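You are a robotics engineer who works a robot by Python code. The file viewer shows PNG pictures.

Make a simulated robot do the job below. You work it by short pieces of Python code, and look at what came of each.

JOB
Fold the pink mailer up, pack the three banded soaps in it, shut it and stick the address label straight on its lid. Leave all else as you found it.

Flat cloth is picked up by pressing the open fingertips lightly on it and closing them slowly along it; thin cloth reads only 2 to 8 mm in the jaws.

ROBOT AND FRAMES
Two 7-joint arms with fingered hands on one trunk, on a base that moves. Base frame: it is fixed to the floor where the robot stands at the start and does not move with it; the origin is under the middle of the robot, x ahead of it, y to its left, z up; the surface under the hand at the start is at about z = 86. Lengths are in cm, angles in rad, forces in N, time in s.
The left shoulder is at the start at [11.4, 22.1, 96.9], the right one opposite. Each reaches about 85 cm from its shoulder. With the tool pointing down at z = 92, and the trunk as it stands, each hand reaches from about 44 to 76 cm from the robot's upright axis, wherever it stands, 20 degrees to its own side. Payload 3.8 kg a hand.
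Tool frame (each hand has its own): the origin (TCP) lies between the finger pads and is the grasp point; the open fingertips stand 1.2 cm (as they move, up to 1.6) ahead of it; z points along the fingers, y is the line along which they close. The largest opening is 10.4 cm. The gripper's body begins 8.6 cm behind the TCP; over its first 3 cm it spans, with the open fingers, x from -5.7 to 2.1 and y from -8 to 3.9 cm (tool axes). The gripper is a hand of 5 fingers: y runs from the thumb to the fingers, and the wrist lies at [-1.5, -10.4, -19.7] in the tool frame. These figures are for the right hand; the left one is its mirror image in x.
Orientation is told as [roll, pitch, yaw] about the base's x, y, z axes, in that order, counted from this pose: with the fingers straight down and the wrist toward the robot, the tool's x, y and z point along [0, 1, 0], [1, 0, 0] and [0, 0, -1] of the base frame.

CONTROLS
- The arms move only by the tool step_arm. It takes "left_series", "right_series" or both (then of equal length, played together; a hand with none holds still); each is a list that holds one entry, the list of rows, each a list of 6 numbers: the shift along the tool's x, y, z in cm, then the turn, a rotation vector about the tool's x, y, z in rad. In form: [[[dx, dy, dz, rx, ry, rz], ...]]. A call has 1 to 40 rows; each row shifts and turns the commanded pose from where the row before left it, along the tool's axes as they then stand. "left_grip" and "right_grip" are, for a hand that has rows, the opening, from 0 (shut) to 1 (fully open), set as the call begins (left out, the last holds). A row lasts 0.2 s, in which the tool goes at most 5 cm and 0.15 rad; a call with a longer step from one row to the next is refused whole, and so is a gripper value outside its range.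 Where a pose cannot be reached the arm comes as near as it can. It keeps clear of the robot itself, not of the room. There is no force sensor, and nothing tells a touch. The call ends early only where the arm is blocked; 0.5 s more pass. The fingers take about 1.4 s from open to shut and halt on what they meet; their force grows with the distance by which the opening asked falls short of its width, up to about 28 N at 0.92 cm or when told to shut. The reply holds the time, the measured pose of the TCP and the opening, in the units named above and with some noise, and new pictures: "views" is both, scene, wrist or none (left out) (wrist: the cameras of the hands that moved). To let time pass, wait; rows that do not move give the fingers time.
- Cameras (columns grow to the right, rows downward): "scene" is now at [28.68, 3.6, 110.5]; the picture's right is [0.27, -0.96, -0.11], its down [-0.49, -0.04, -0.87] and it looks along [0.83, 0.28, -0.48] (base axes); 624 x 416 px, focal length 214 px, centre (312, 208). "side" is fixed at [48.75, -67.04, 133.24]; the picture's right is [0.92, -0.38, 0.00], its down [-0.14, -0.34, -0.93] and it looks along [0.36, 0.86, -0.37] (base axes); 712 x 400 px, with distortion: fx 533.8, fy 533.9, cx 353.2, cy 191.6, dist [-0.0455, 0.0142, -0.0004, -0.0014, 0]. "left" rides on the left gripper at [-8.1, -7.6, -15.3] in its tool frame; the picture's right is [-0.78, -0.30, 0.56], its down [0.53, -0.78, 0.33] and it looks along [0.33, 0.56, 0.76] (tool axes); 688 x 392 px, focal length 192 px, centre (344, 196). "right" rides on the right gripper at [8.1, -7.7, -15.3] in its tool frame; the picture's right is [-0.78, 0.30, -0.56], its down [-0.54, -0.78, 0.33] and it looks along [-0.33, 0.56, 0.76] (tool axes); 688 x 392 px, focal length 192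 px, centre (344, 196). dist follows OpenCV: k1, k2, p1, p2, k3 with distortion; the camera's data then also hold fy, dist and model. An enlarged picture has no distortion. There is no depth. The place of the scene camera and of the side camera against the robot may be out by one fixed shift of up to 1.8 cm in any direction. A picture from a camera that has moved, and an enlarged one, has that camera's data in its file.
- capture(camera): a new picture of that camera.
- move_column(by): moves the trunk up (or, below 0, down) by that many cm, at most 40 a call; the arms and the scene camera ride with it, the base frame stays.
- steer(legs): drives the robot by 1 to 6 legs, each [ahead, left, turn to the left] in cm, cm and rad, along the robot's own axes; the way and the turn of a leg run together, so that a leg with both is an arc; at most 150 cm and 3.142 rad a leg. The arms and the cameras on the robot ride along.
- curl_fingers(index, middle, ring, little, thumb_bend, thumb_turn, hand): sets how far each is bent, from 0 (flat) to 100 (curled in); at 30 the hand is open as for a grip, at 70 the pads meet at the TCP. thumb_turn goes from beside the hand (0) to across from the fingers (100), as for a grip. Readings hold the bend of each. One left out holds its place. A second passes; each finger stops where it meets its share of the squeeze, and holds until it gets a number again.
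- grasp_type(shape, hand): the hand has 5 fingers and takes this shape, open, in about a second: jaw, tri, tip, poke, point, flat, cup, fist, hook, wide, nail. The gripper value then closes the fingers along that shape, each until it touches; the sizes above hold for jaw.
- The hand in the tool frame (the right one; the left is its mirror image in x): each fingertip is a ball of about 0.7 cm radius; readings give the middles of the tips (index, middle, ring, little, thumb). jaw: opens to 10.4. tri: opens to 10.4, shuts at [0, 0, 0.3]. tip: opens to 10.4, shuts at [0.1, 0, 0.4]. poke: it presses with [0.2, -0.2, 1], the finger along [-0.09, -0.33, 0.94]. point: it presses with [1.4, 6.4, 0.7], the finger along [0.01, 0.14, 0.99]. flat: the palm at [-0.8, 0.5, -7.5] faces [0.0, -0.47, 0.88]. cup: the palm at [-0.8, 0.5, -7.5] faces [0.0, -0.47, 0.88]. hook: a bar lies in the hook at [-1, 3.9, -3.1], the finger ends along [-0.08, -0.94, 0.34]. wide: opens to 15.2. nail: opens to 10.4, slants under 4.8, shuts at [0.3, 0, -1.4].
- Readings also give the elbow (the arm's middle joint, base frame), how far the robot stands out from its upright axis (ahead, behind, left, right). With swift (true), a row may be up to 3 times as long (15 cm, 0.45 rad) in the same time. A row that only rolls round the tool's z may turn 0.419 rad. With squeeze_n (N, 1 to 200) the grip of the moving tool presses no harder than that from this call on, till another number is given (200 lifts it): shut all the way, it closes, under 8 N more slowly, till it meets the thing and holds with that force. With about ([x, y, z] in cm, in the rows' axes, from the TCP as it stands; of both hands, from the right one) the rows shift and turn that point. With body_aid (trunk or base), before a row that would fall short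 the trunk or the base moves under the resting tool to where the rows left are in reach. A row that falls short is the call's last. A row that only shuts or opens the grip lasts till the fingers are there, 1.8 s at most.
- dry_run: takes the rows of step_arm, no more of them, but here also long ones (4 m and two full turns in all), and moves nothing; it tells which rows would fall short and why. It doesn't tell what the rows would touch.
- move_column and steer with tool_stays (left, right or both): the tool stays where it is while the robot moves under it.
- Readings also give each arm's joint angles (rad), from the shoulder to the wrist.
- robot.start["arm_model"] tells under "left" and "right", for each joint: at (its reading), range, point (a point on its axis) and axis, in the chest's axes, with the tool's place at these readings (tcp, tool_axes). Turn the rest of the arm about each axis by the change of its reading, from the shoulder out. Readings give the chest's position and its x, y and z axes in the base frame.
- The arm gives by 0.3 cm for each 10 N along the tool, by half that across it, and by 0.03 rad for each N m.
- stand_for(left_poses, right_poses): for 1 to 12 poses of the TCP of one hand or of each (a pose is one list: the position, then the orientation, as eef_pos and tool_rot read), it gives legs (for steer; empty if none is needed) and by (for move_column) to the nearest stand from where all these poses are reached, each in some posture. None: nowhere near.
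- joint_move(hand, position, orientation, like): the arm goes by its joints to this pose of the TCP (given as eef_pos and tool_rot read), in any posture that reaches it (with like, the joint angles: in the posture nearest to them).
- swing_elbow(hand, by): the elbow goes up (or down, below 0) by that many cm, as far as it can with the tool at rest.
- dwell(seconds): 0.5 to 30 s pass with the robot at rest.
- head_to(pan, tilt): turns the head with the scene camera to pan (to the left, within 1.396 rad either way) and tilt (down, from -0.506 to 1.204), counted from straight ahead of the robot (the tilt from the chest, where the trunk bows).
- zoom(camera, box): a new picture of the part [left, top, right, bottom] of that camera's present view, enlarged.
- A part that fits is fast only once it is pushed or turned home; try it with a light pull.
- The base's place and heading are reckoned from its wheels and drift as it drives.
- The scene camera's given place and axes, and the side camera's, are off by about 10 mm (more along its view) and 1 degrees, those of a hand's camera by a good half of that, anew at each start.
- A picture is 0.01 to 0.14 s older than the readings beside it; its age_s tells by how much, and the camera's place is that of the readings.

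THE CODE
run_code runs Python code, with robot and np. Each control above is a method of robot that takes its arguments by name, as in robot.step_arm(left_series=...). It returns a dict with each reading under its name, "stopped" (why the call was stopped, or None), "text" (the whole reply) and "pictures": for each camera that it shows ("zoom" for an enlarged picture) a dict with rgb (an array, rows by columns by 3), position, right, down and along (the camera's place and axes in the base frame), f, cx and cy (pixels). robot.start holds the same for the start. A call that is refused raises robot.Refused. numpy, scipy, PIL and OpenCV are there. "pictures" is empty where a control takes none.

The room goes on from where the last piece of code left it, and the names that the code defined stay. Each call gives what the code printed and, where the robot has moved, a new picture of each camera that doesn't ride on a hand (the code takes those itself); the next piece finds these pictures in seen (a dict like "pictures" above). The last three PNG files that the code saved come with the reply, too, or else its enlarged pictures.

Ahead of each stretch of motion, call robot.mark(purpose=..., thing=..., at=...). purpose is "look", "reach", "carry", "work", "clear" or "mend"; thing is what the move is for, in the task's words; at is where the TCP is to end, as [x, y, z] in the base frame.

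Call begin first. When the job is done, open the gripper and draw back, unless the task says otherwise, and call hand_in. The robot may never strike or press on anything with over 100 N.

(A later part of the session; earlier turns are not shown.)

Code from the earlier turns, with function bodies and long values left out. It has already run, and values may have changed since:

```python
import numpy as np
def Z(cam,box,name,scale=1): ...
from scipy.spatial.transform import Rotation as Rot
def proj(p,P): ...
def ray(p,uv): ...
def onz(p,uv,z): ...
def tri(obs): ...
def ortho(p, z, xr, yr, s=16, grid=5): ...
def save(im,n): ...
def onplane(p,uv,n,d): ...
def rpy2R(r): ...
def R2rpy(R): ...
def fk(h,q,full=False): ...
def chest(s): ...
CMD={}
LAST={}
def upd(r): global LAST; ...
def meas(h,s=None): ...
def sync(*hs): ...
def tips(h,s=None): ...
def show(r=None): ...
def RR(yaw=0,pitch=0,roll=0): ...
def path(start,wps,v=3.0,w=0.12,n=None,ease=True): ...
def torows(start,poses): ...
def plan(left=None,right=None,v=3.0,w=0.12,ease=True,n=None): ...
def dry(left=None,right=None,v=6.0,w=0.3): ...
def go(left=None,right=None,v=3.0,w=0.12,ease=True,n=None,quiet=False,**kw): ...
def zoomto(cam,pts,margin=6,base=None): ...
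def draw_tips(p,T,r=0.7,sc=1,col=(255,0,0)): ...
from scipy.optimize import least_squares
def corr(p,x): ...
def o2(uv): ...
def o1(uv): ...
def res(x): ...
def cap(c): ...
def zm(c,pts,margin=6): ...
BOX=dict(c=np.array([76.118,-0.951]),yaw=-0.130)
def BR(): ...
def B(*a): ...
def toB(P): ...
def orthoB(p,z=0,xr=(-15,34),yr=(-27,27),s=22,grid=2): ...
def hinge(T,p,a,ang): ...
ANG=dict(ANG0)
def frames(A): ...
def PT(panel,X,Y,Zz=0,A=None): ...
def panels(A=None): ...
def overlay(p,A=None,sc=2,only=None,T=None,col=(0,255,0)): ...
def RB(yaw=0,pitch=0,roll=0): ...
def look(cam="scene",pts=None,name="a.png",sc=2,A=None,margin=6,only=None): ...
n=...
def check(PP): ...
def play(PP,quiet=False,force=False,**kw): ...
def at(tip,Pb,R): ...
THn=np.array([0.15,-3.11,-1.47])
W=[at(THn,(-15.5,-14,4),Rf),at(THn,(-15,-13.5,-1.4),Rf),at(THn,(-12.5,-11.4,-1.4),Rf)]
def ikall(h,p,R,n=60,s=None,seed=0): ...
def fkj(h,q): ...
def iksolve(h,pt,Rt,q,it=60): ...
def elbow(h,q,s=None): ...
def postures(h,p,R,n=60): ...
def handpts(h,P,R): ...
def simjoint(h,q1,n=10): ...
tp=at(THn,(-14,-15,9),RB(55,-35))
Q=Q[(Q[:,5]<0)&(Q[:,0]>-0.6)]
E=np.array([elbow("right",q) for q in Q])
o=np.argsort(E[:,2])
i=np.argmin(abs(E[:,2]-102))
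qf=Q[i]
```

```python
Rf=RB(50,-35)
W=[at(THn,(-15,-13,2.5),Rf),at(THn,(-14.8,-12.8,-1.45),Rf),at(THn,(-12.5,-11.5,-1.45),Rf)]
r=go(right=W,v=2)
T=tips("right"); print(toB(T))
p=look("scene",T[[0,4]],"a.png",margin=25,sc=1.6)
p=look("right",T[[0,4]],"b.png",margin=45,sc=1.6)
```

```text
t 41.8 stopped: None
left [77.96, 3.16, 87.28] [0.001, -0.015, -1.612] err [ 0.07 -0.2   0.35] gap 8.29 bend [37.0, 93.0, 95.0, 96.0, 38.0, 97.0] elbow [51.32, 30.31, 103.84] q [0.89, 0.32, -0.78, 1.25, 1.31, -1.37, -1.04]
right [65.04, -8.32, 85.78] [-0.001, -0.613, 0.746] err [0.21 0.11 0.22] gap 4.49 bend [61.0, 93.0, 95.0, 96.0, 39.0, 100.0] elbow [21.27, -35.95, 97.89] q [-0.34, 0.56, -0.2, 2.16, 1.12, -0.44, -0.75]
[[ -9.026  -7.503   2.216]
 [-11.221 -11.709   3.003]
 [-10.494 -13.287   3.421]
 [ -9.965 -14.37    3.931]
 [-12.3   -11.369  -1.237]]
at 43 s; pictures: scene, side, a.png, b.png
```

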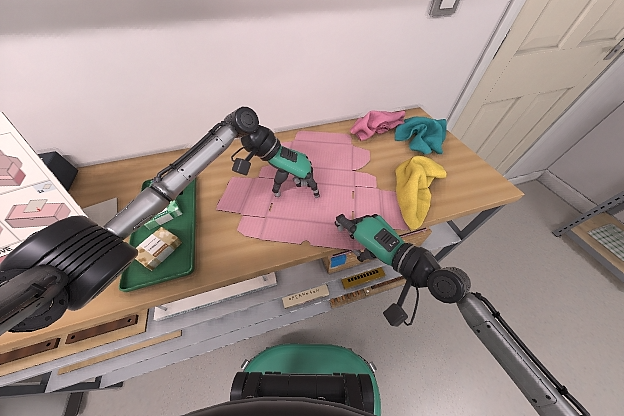

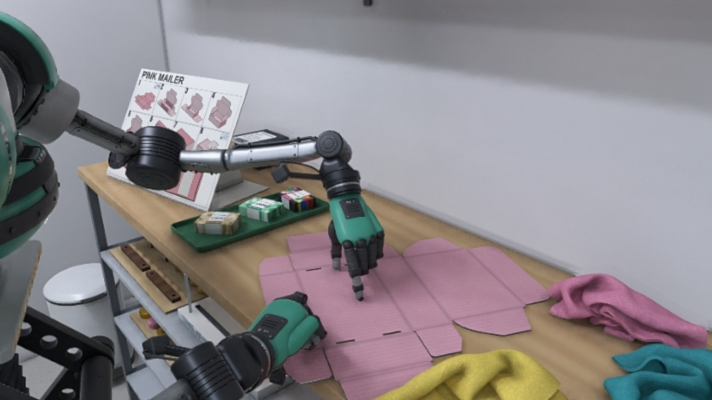

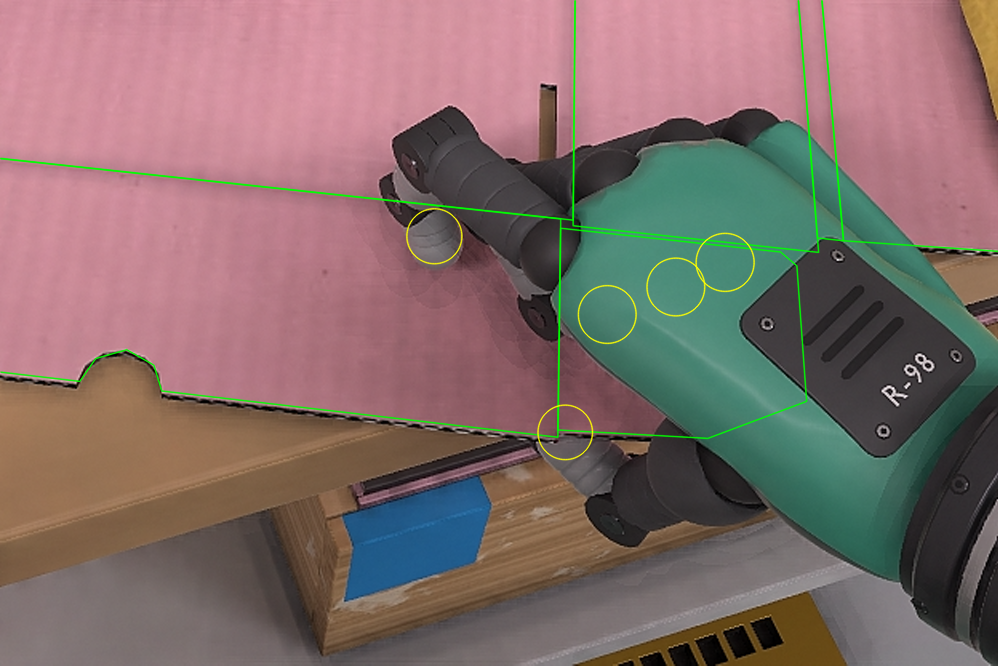

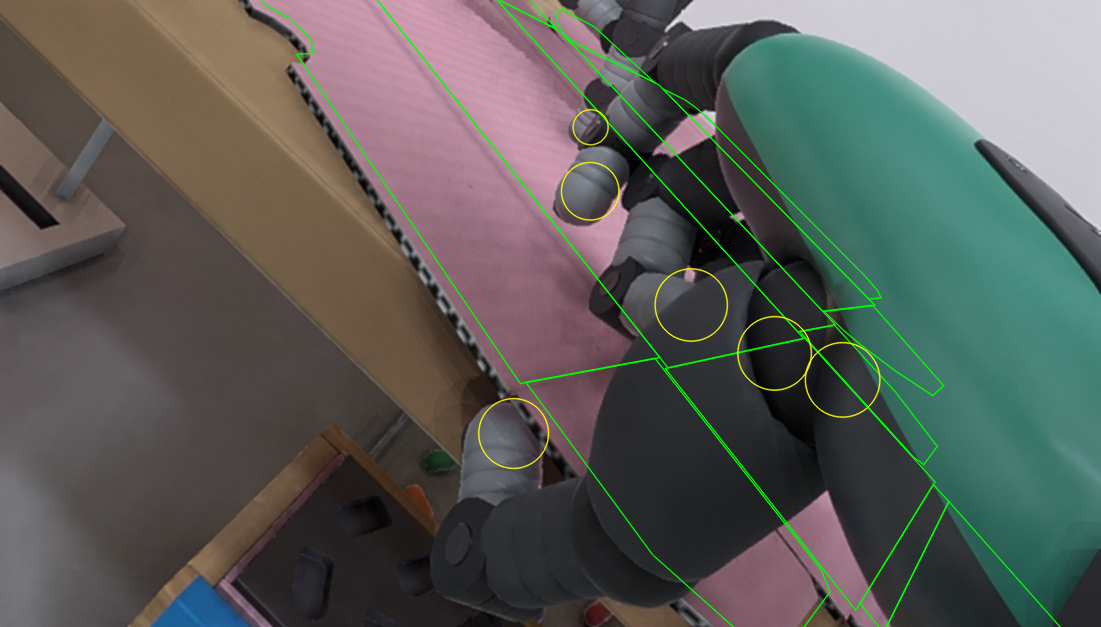

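```python
def fw(a,r=5.3,Y=-9.5,off=1.05): return PT("F",-6.62-r,Y,-off,dict(F=a))
W=[at(THn,fw(10,5.75,-11.5),Rf),at(THn,fw(20,5.7,-11.2),Rf)]+[at(THn,fw(a,5.3,max(-10.5,-9.5) if a>35 else -10.3),Rf) for a in (32,45,60,75,90,102,115)]
robot.mark(purpose="work",thing="fold up the front wall of the pink mailer",at=W[-1][0].tolist())
r=go(right=W,v=1.2)
ANG["F"]=115
p=look("scene",None,"a.png")
p=look("side",B([[-13,17,7],[-13,-18,0],[7,-18,0],[0,17,7]]),"b.png",sc=1.6)
```

```text
t 46.8 stopped: None
left [77.88, 3.27, 87.38] [0.003, -0.019, -1.607] err [-0.01 -0.09  0.45] gap 8.76 bend [37.0, 93.0, 95.0, 96.0, 38.0, 97.0] elbow [51.32, 30.31, 103.84] q [0.89, 0.32, -0.78, 1.25, 1.31, -1.37, -1.04]
right [72.19, -7.37, 92.39] [0.0, -0.615, 0.741] err [-0.01  0.01  0.13] gap 4.5 bend [61.0, 93.0, 95.0, 96.0, 40.0, 100.0] elbow [28.66, -33.29, 95.32] q [-0.04, 0.45, -0.19, 2.12, 0.96, -0.71, -0.52]
at 49 s; pictures: scene, side, a.png, b.png
```

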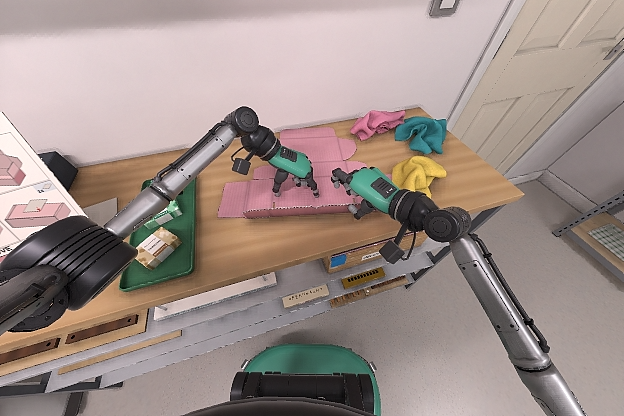

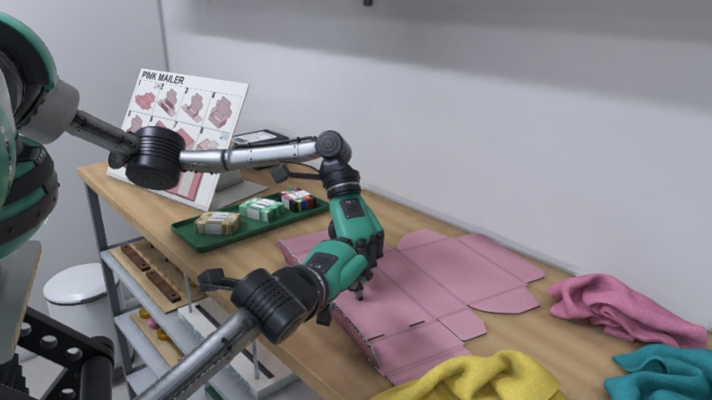

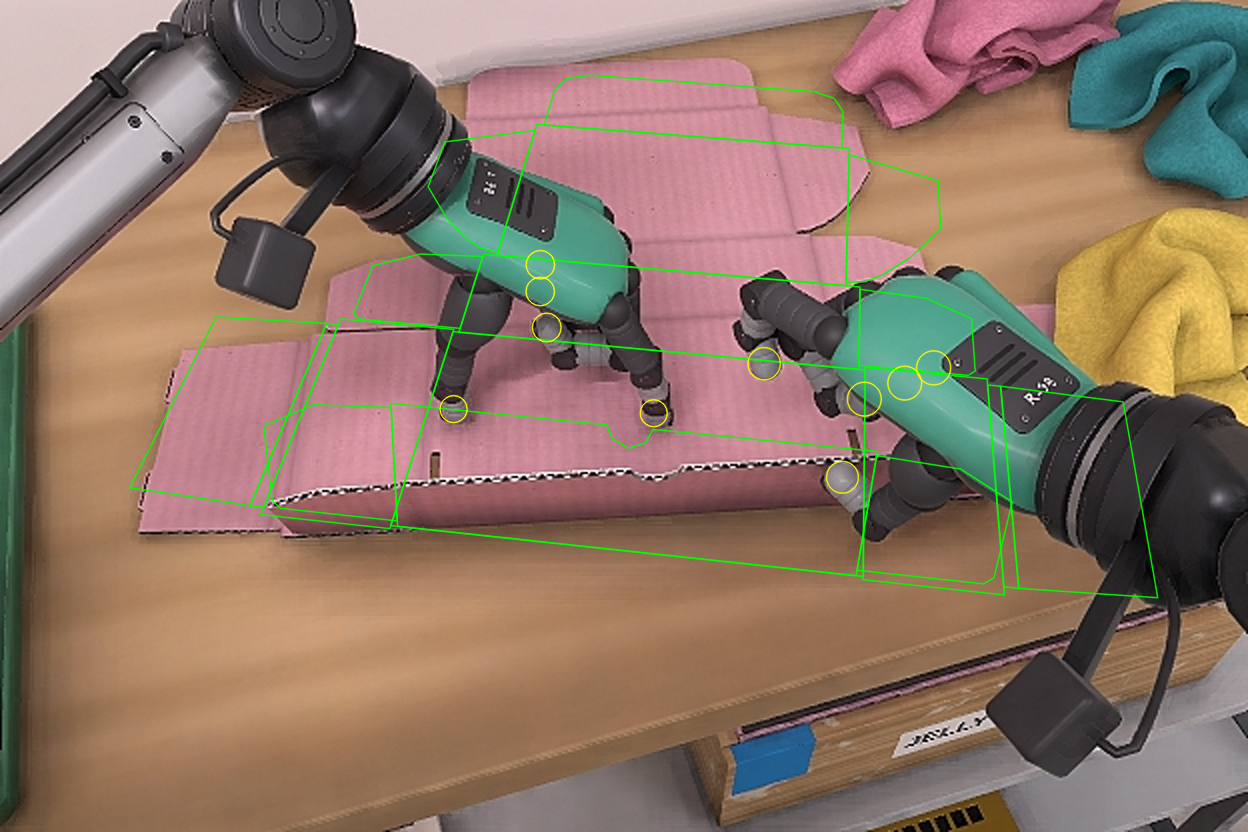

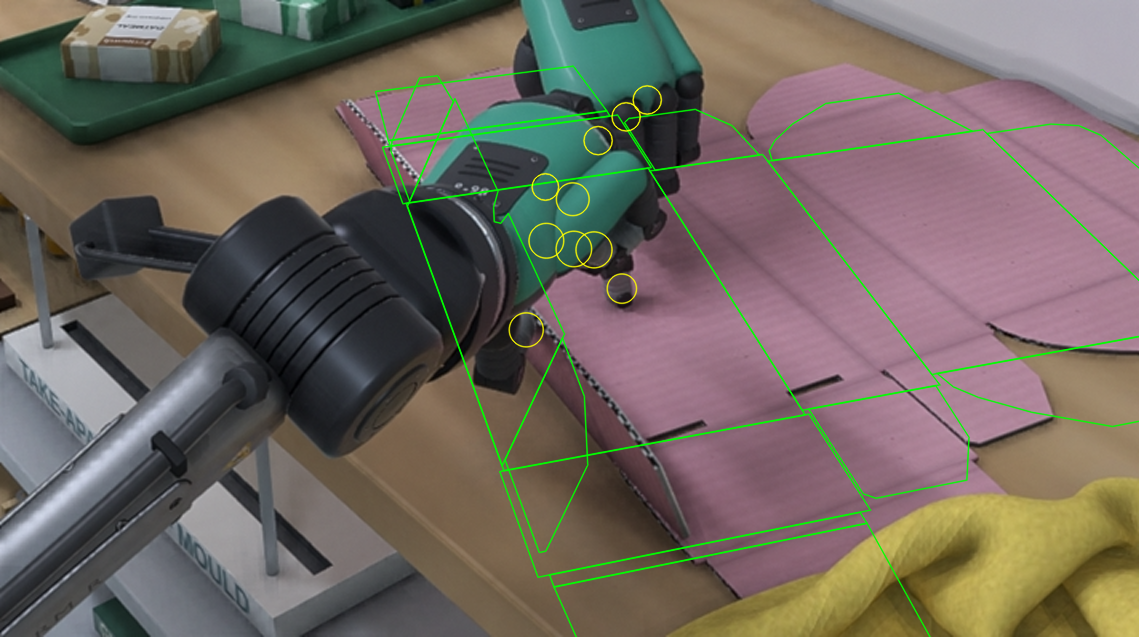

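```python
LP={}
def look(cam="scene",pts=None,name="a.png",sc=2,A=None,margin=6,only=None,tipsOn=True):
    pts=B([[-14,26,0],[-14,-26,0],[32,10,0],[32,-10,0]]) if pts is None else pts
    p=zm(cam,pts,margin); save(overlay(p,A,sc,only,T=np.r_[tips("left"),tips("right")] if tipsOn else None),name); LP[name[0]]=(p,sc); return p
def fit(obs,free=(),pose=True,verbose=True,tilt=False):
    "obs: (picture letter,(u,v),panel,X,Y[,Z])"
    def setx(x):
        if pose: BOX["c"]=x[:2].copy(); BOX["yaw"]=x[2]
        for k,v in zip(free,x[3:]): ANG[k]=v
    def f(x):
        setx(x); out=[]
        for o in obs:
            p,sc=LP[o[0]]; X=B(PT(*o[2:])); d=(X-p["position"])@p["along"]
            out+=list((proj(p,X)-np.array(o[1])/sc)*d/p["f"])
        return np.array(out+list((x-x0)*1e-4))
    x0=np.r_[BOX["c"],BOX["yaw"],[ANG[k] for k in free]].astype(float)
    s=least_squares(f,x0); setx(s.x)
    if verbose: print("BOX",BOX["c"].round(2),round(BOX["yaw"],4),{k:round(float(ANG[k]),1) for k in free},"res",np.linalg.norm(s.fun[:2*len(obs)].reshape(-1,2),axis=1).round(2))
p=look("scene",None,"a.png",only=[])
fit([("a",(139,531),"iL",-6.05,24.78),("a",(182,350),"iL",6.05,24.78),("a",(857,128),"wR",23.4,-15.75),("a",(919,243),"eBR",11.3,-17.2),("a",(270,505),"eFL",-11.3,17.2),("a",(630,470),"F",-13.1,1.05),("a",(679,468),"F",-13.1,-1.05),("a",(330,275),"eBL",11.3,17.2)],["F","eFL"])
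p=look("scene",None,"a.png")
print(toB(tips("left")),toB(tips("right")),LAST["left_fingertips"])
print([B(v)@n for v in [(32,7.7,0),(31.4,9.1,0),(30,9.72,0),(23.4,15.75,0)]])
```

```text
BOX [78.52 -0.9 ] 0.0693 {'F': 69.8, 'eFL': -0.8} res [0.08 0.09 0.19 0.29 0.11 0.12 0.1  0.1 ]
[[-0.869 -0.552  0.541]
 [ 0.555  4.595  5.674]
 [ 2.236  4.824  6.472]
 [ 3.382  4.746  7.164]
 [ 0.048  9.732  0.654]] [[ -5.521  -4.887   8.83 ]
 [ -8.523  -8.564   9.606]
 [ -8.13  -10.257  10.021]
 [ -7.832 -11.425  10.53 ]
 [ -9.31   -8.13    5.382]] [[-0.02, 4.78, 0.5], [0.87, -0.39, -4.73], [2.52, -0.78, -5.53], [3.67, -0.81, -6.22], [-0.19, -5.54, 0.19]]
Traceback (most recent call last):
  File "code35", line 23, in <module>
    print([B(v)@n for v in [(32,7.7,0),(31.4,9.1,0),(30,9.72,0),(23.4,15.75,0)]])
           ~~~~^~
numpy._core._exceptions._UFuncNoLoopError: ufunc 'matmul' did not contain a loop with signature matching types (dtype('float64'), dtype('<U5')) -> None
at 53 s; pictures: a.png
```

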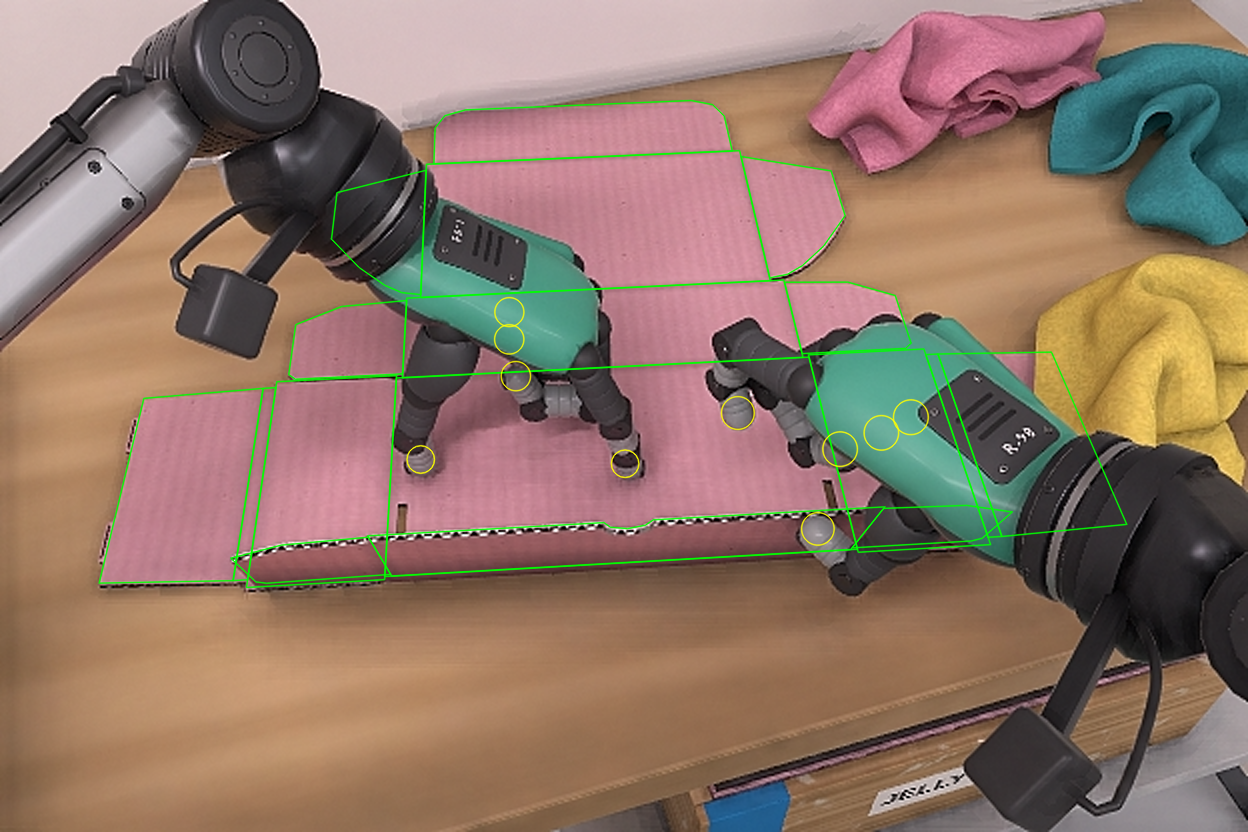

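```python
NB=np.array([0.954,0.30,0])
robot.mark(purpose="mend",thing="front wall of the pink mailer (ease it, to set the holder anew)",at=at(THn,(-13,-7,3.5),CMD["right"][1])[0].tolist())
Rc=CMD["right"][1]
r=go(right=[at(THn,(-11.3,-7.8,4.6),Rc),at(THn,(-13.2,-7.3,3.2),Rc)],v=1.2)
p=look("scene",None,"a.png",A=dict(F=45))
p=look("side",B([[-13,17,7],[-13,-18,0],[7,-18,0],[0,17,7]]),"b.png",sc=1.6,A=dict(F=45))
```

```text
t 54.4 stopped: None
left [77.94, 3.19, 87.27] [0.001, -0.015, -1.612] err [ 0.05 -0.17  0.34] gap 8.51 bend [36.0, 93.0, 95.0, 96.0, 38.0, 97.0] elbow [51.32, 30.31, 103.84] q [0.9, 0.32, -0.78, 1.25, 1.31, -1.38, -1.04]
right [68.59, -6.9, 90.14] [-0.004, -0.614, 0.744] err [ 0.14  0.02 -0.07] gap 4.57 bend [61.0, 93.0, 95.0, 96.0, 40.0, 100.0] elbow [24.77, -33.58, 95.78] q [-0.2, 0.47, -0.19, 2.19, 0.95, -0.62, -0.56]
at 56 s; pictures: scene, side, a.png, b.png
```

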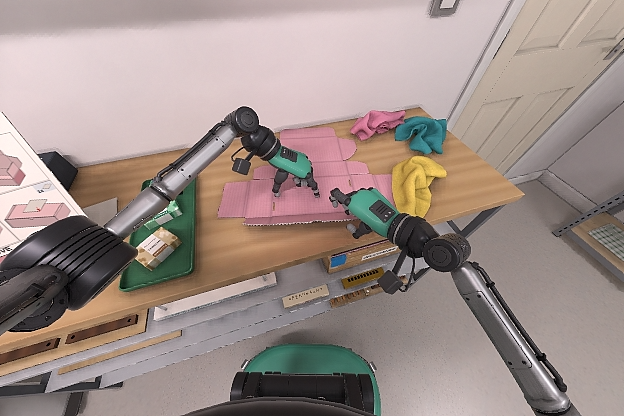

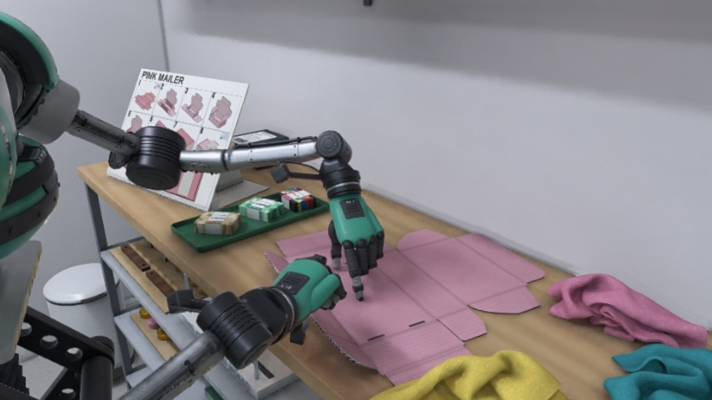

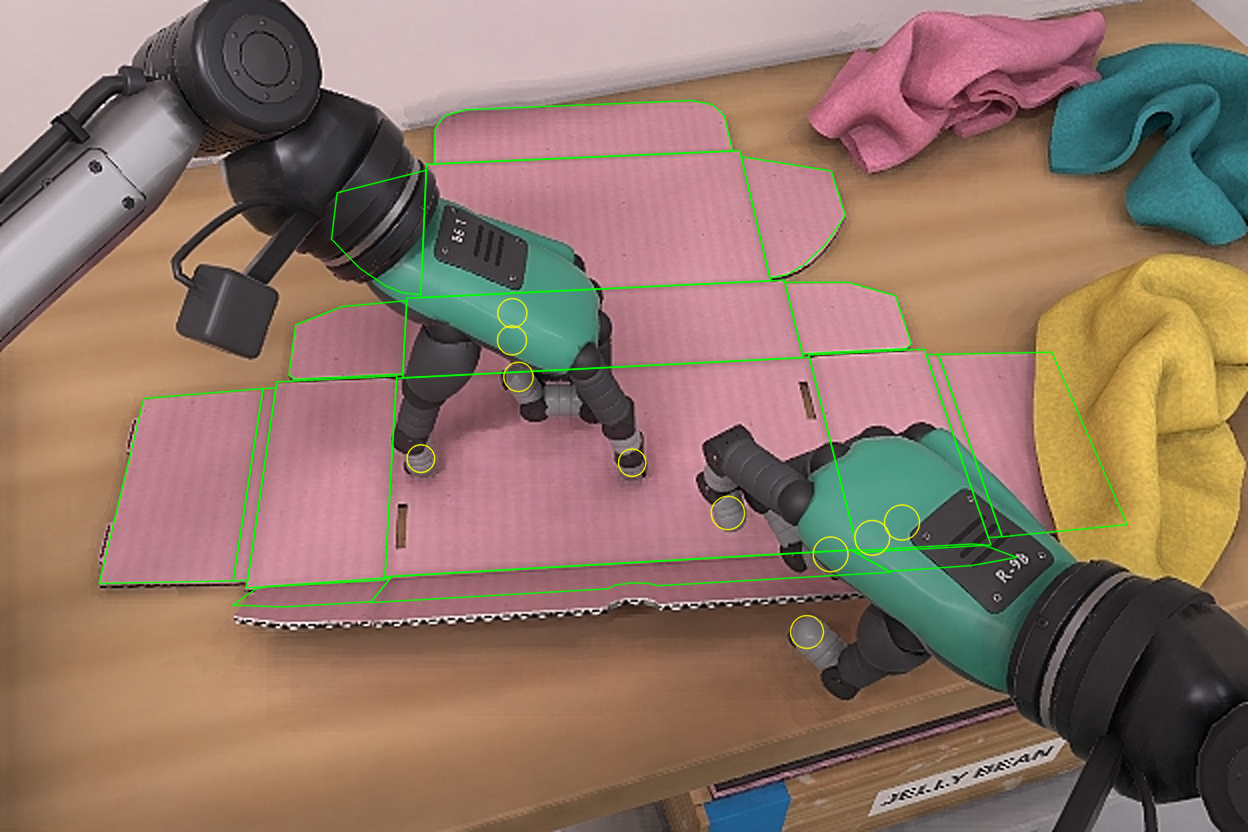

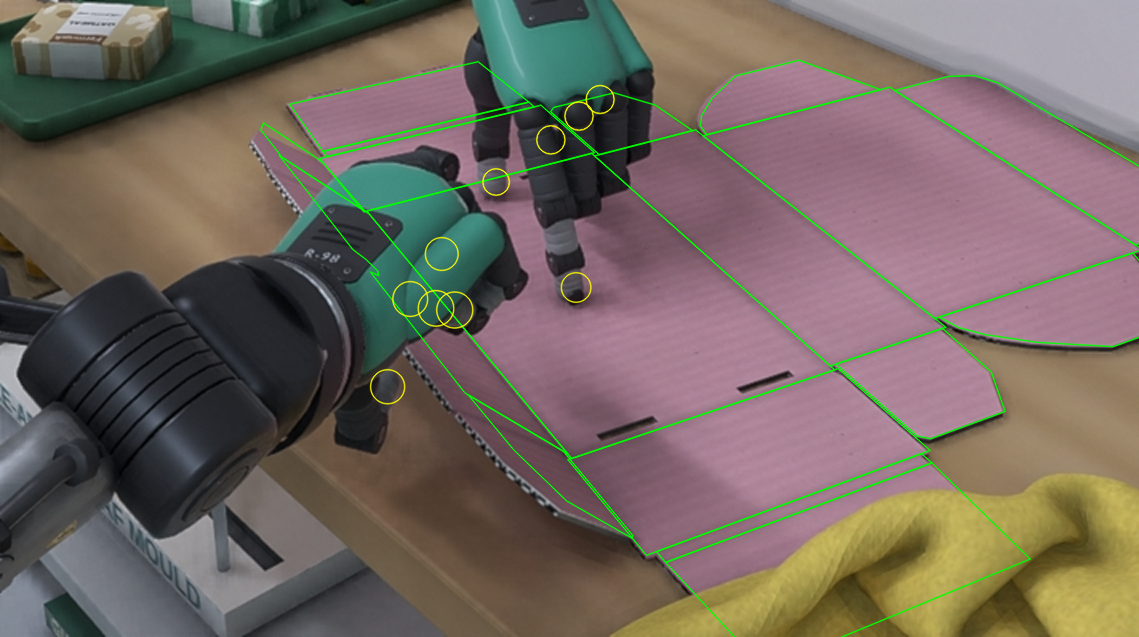

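```python
ANG["F"]=35
fit([("a",(236,619),"eFL",-11.3,17.2),("a",(612,603),"F",-13.1,1.05),("a",(657,601),"F",-13.1,-1.05),("b",(252,143),"eFL",-11.3,17.2)],["F"],pose=False)
T=tips("right")
p=look("side",T[[4]],"a.png",margin=28,sc=1.5,only=[])
p=look("left",T[[0,4]],"b.png",margin=22,sc=1.5,only=[])
p=look("right",T[[0,4]],"c.png",margin=25,sc=1.5,only=[])
```

```text
BOX [78.52 -0.9 ] 0.0693 {'F': 37.0} res [0.09 0.29 0.21 0.6 ]
at 61 s; pictures: a.png, b.png, c.png
```

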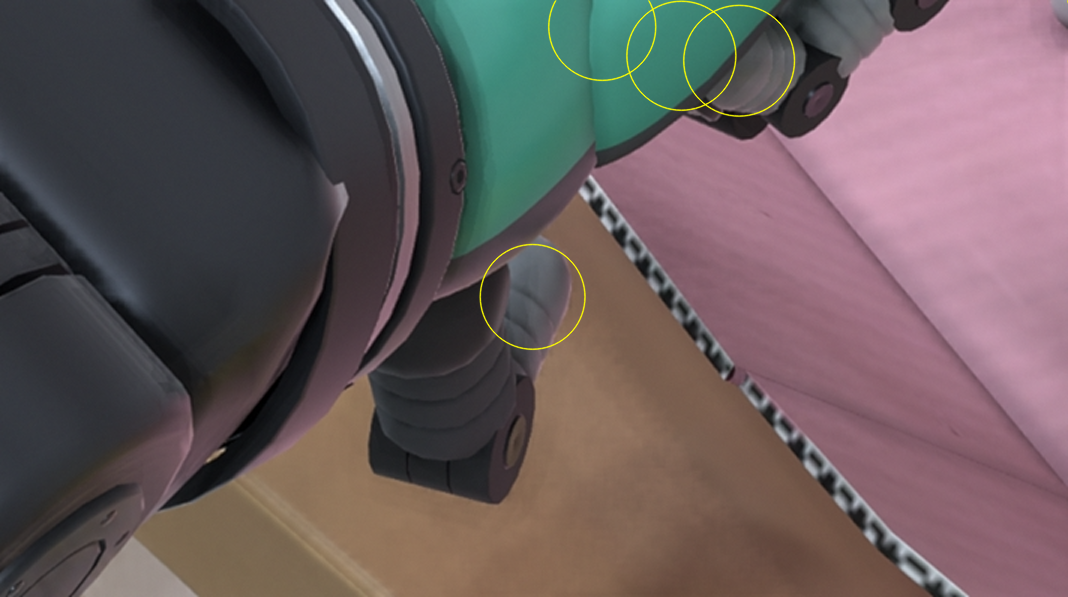

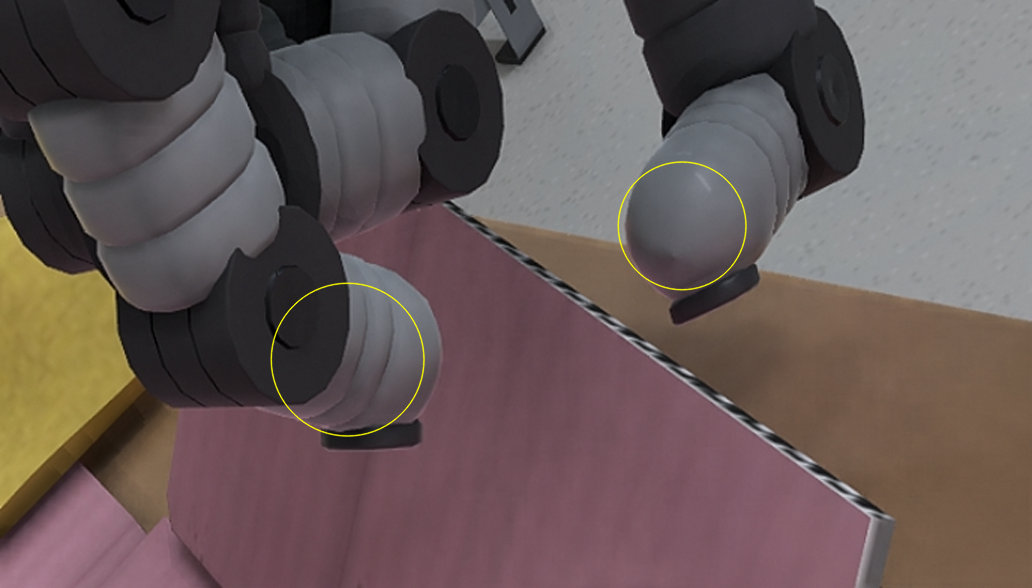

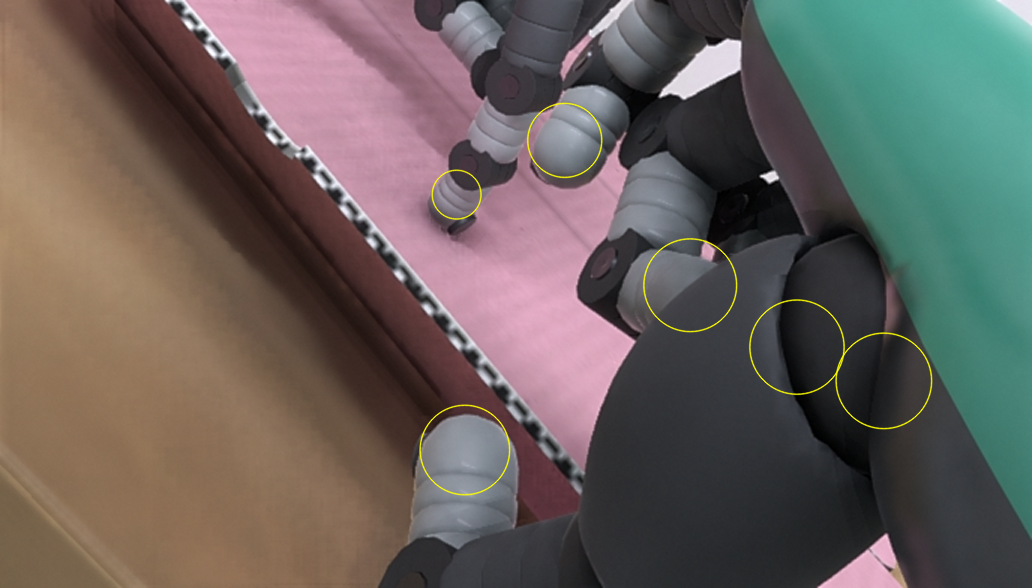

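```python
Rh=RB(-90,0)
robot.mark(purpose="mend",thing="pink mailer (hold its floor with the pads)",at=B(3.5,4.5,0).tolist())
go(left=[(CMD["left"][0]+[0,0,1.5],CMD["left"][1]),(B(3.5,4.5,2.6),Rh)],v=2.0,quiet=True)
r=upd(robot.curl_fingers(index=14,thumb_bend=14,hand="left")); show(r)
print(r["left_fingertips"]); print(toB(tips("left")))
p=look("scene",np.r_[tips("left"),B([[0,10,14]])],"a.png",margin=15,only=[])
```

```text
t 63.2 stopped: None
left [81.54, 3.78, 88.98] [-0.004, -0.002, -1.501] err [-0.16 -0.05 -0.05] gap 13.5 bend [15.0, 93.0, 95.0, 96.0, 21.0, 97.0] elbow [52.95, 28.86, 105.69] q [0.98, 0.27, -0.76, 1.12, 1.28, -1.36, -0.99]
right [68.46, -6.95, 90.25] [-0.003, -0.614, 0.744] err [ 0.01 -0.03  0.04] gap 4.57 bend [61.0, 93.0, 95.0, 96.0, 40.0, 100.0] elbow [24.57, -33.62, 95.8] q [-0.2, 0.47, -0.19, 2.19, 0.95, -0.62, -0.56]
[[-0.96, 7.87, -0.8], [0.87, -0.39, -4.73], [2.52, -0.78, -5.53], [3.67, -0.81, -6.22], [0.11, -7.24, -0.21]]
[[ 2.387 -3.406  3.37 ]
 [ 4.229  4.863  7.276]
 [ 5.882  5.255  8.068]
 [ 7.034  5.287  8.754]
 [ 3.447 11.704  2.745]]
at 63 s; pictures: scene, side, a.png
```

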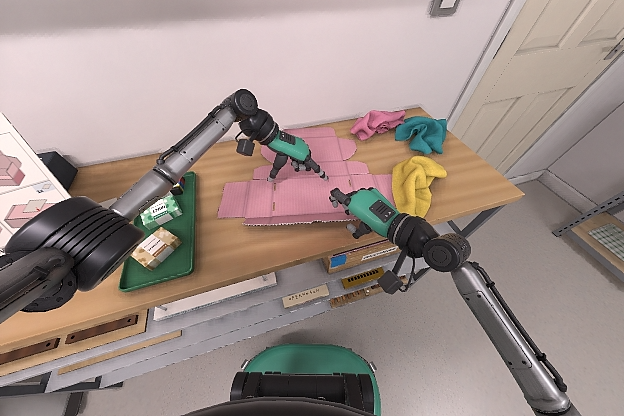

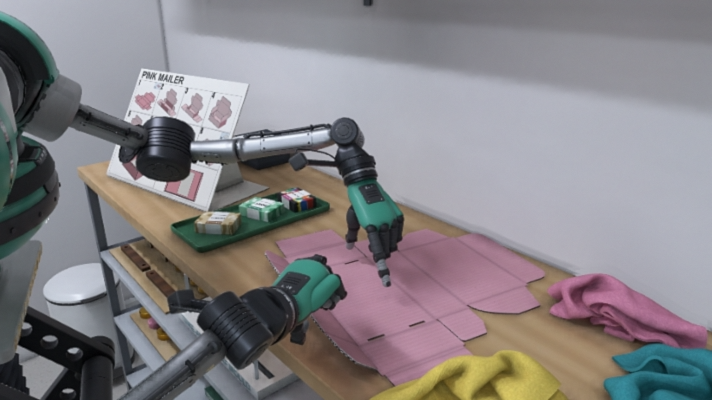

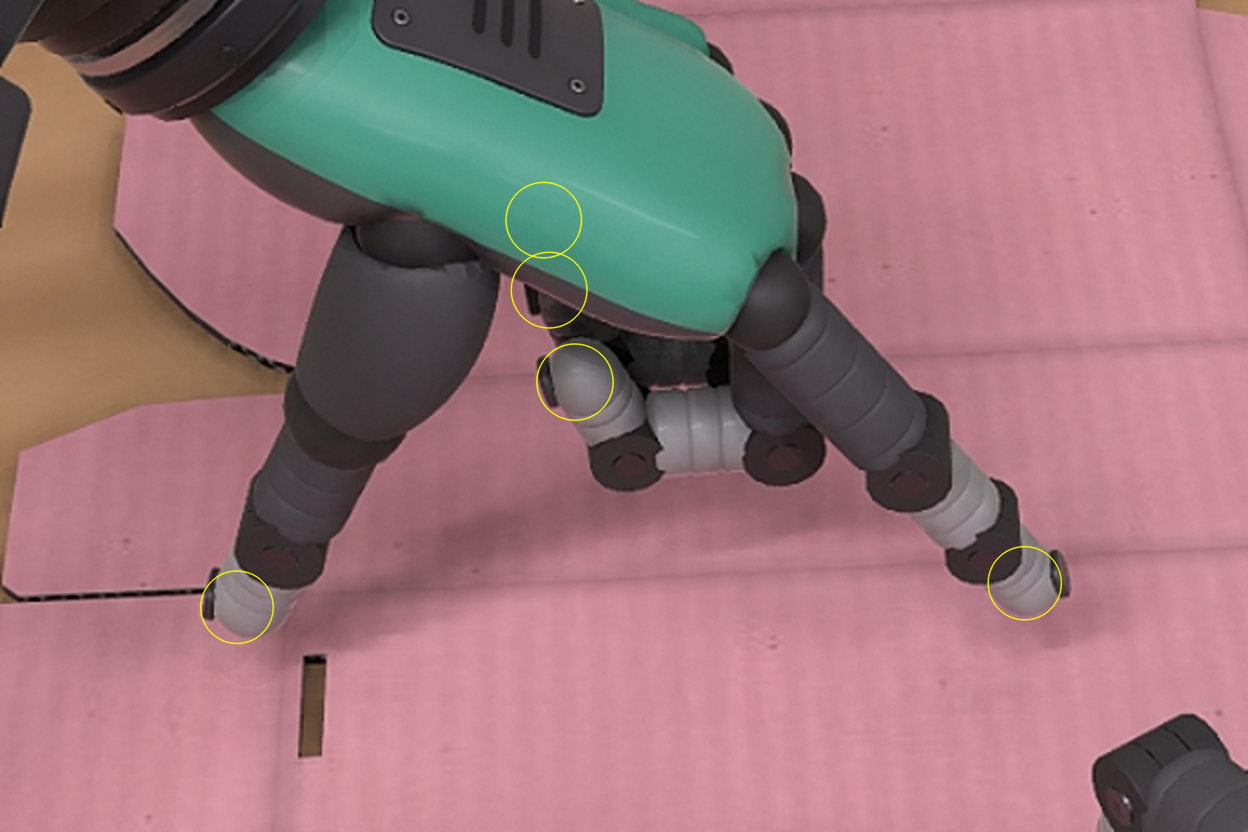

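```python
def twotip(h,ia,ib,Pa,dirv,lean=0,ft=None):
    """pose with tip ia at box point Pa and tip ib along dirv (box frame) from it; lean (deg) about that line"""
    ft=np.array(LAST[h+"_fingertips"]) if ft is None else ft
    a,b=ft[ia],ft[ib]; e=(b-a)/np.linalg.norm(b-a); u=np.array([0,0,1.])-e*e[2]; u/=np.linalg.norm(u)
    d=BR()@np.asarray(dirv,float); d/=np.linalg.norm(d); dn=np.array([0,0,-1.])+d*d[2]; dn/=np.linalg.norm(dn)
    dn=Rot.from_rotvec(d*np.radians(lean)).apply(dn)
    R=np.array([d,dn,np.cross(d,dn)]).T@np.array([e,u,np.cross(e,u)])
    return (B(Pa)-R@a,R)
robot.mark(purpose="reach",thing="pink mailer (hold its floor)",at=twotip("left",0,4,(3.8,-3,0.2),(0,1,0))[0].tolist())
r=go(left=[twotip("left",0,4,(3.8,-3,1.3),(0,1,0))],v=1.2,quiet=True); print(r["left_fingertips"],r["left_bend"])
r=go(left=[twotip("left",0,4,(3.8,-3,0.1),(0,1,0))],v=0.5,ease=False); print(r["left_fingertips"]); print(toB(tips("left")))
p=look("scene",np.r_[tips("left"),B([[0,10,14]])],"a.png",margin=15,only=[])
```

```text
[[-0.87, 7.7, -0.76], [0.87, -0.39, -4.73], [2.52, -0.78, -5.53], [3.67, -0.81, -6.22], [0.09, -7.26, -0.31]] [15.0, 93.0, 95.0, 96.0, 20.0, 97.0]
t 65.2 stopped: None
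left [82.32, 3.99, 86.14] [-0.002, 0.035, -1.434] err [-0.03 -0.14  0.14] gap 14.27 bend [11.0, 93.0, 95.0, 96.0, 16.0, 97.0] elbow [52.89, 28.27, 105.38] q [0.97, 0.25, -0.78, 1.06, 1.22, -1.3, -0.97]
right [68.44, -6.97, 90.25] [-0.003, -0.614, 0.744] err [-0.01 -0.05  0.04] gap 4.57 bend [61.0, 93.0, 95.0, 96.0, 40.0, 100.0] elbow [24.57, -33.62, 95.8] q [-0.2, 0.47, -0.19, 2.19, 0.95, -0.62, -0.56]
[[-0.86, 8.42, -1.15], [0.87, -0.39, -4.73], [2.52, -0.78, -5.53], [3.67, -0.81, -6.22], [0.11, -7.27, -0.34]]
[[ 3.847 -3.875  0.566]
 [ 4.995  4.902  4.449]
 [ 6.618  5.374  5.259]
 [ 7.767  5.458  5.947]
 [ 3.754 11.863  0.304]]
at 65 s; pictures: scene, side, a.png
```

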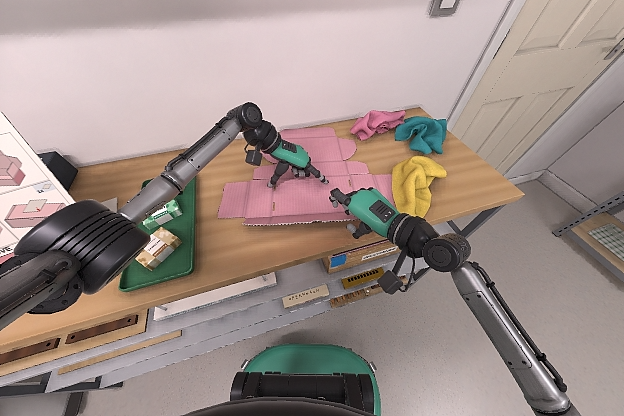

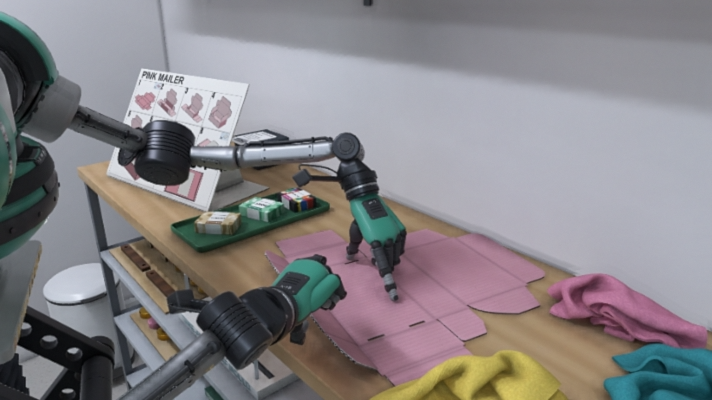

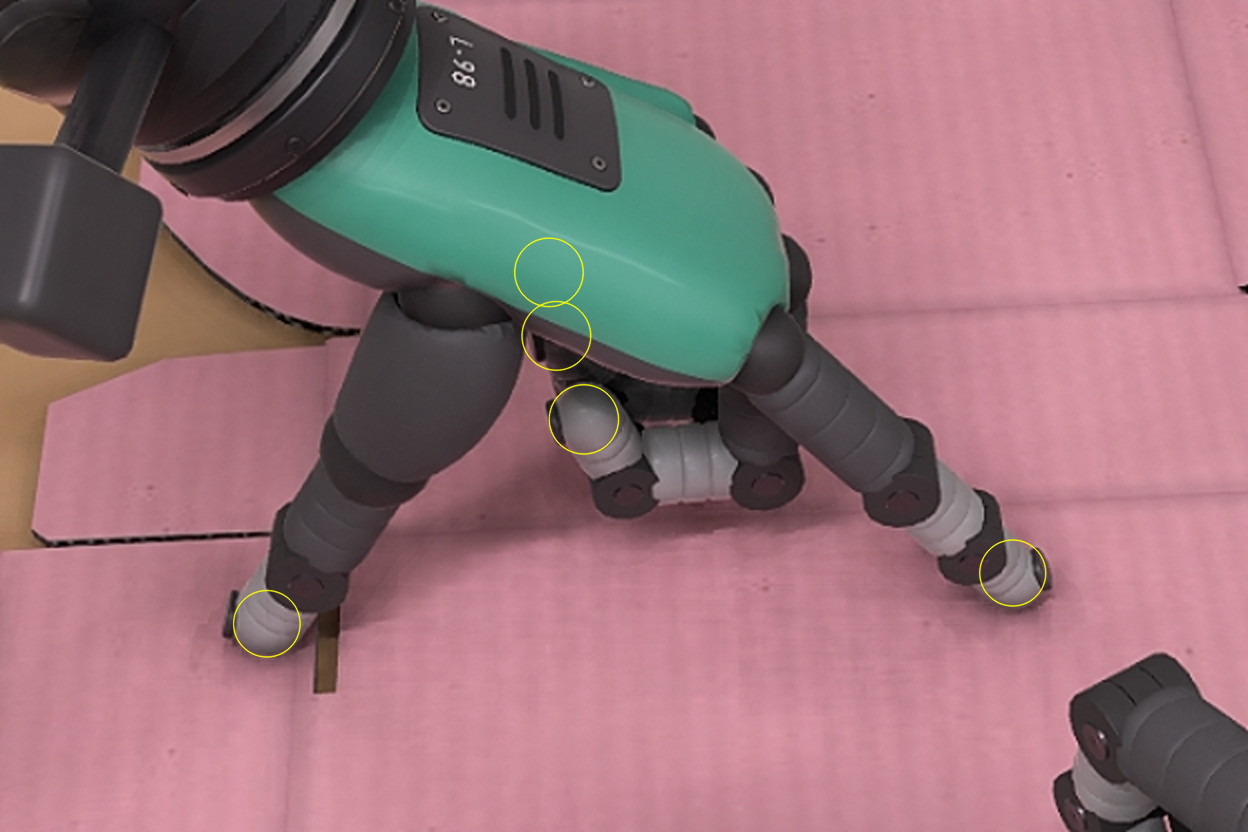

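```python
robot.mark(purpose="work",thing="fold up the front wall of the pink mailer",at=at(THn,fw(130,5.4,-8),CMD["right"][1])[0].tolist())
Rf=RB(40,-35)
go(left=[(CMD["left"][0]-[0,0,0.3],CMD["left"][1])],right=[at(THn,fw(32,5.5,-7.5),Rf)],v=1.0,quiet=True)
print(LAST["left_bend"],LAST["left_eef_pos"],CMD["left"][0])
W=[at(THn,fw(a,5.5,-7.5),Rf) for a in (45,60,75,90)]
r=go(right=W,v=1.2)
p=look("scene",None,"a.png",A=dict(F=90))
```

```text
[14.0, 93.0, 95.0, 96.0, 1.0, 97.0] [82.33, 3.95, 86.13] [82.353  4.133 85.703]
t 67.8 stopped: None
left [82.25, 3.86, 86.31] [0.001, 0.027, -1.433] err [-0.1  -0.27  0.61] gap 13.79 bend [15.0, 93.0, 95.0, 96.0, 1.0, 97.0] elbow [52.82, 28.06, 105.43] q [0.96, 0.25, -0.78, 1.06, 1.23, -1.3, -0.98]
right [73.83, -6.71, 92.56] [0.002, -0.615, 0.766] err [-0.1  -0.04  0.05] gap 4.78 bend [61.0, 93.0, 95.0, 96.0, 39.0, 100.0] elbow [30.57, -33.26, 95.28] q [0.04, 0.46, -0.23, 2.06, 0.99, -0.71, -0.52]
at 68 s; pictures: scene, side, a.png
```

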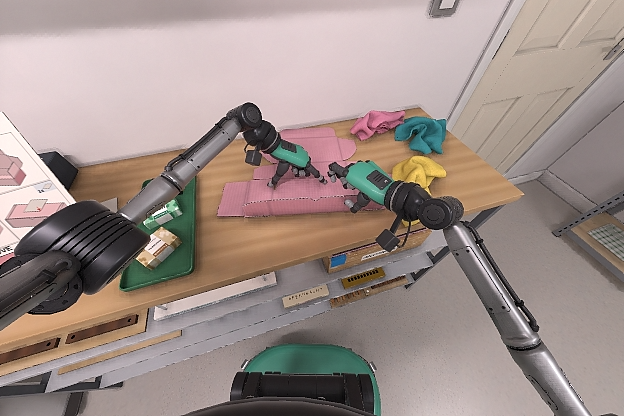

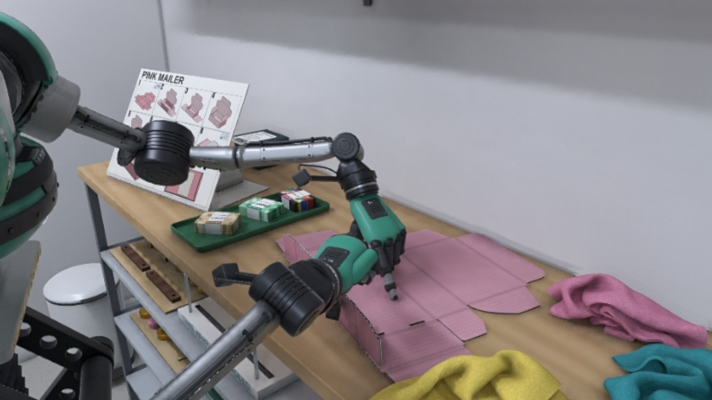

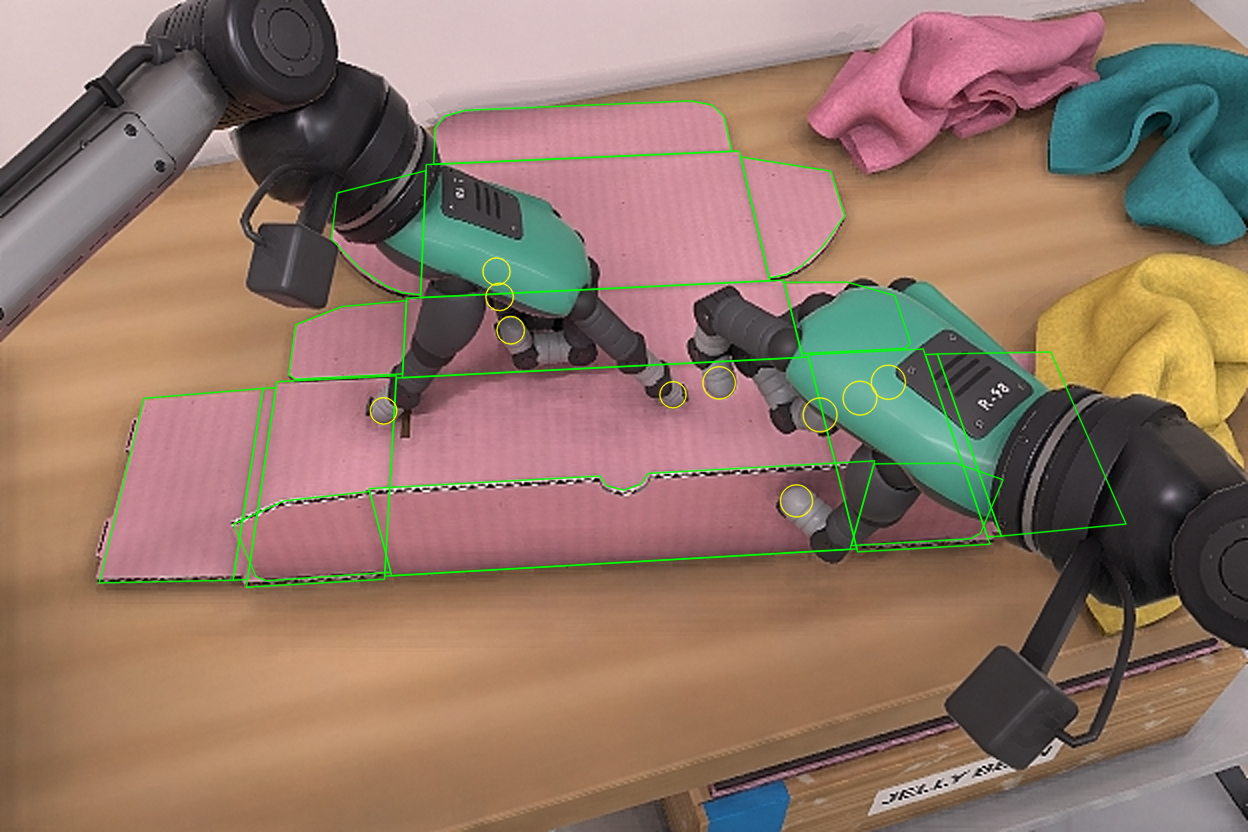

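```python
W=[at(THn,fw(a,5.5,-8),Rf) for a in (105,120,135)]
r=go(right=W,v=1.2,quiet=True)
p=look("side",B([[-8,17,7],[-8,-18,0],[3,-18,7],[0,17,7]]),"c.png",sc=1.6,A=dict(F=135))
W=[at(THn,fw(a,5.5,-8),Rf) for a in (115,95,75,60)]
r=go(right=W,v=1.8)
p=look("scene",None,"a.png",A=dict(F=90))
p=look("side",B([[-8,17,7],[-8,-18,0],[3,-18,7],[0,17,7]]),"b.png",sc=1.6,A=dict(F=90))
```

```text
t 70.9 stopped: None
left [82.35, 3.95, 86.19] [-0.001, 0.027, -1.433] err [-0.   -0.18  0.49] gap 13.74 bend [15.0, 93.0, 95.0, 96.0, 1.0, 97.0] elbow [53.15, 28.3, 105.66] q [0.96, 0.25, -0.78, 1.06, 1.23, -1.3, -0.98]
right [71.38, -7.23, 91.41] [-0.002, -0.617, 0.767] err [0.02 0.12 0.16] gap 4.5 bend [61.0, 93.0, 95.0, 96.0, 40.0, 100.0] elbow [27.78, -34.08, 95.39] q [-0.06, 0.48, -0.2, 2.11, 1.01, -0.67, -0.57]
at 71 s; pictures: scene, side, c.png, a.png, b.png
```

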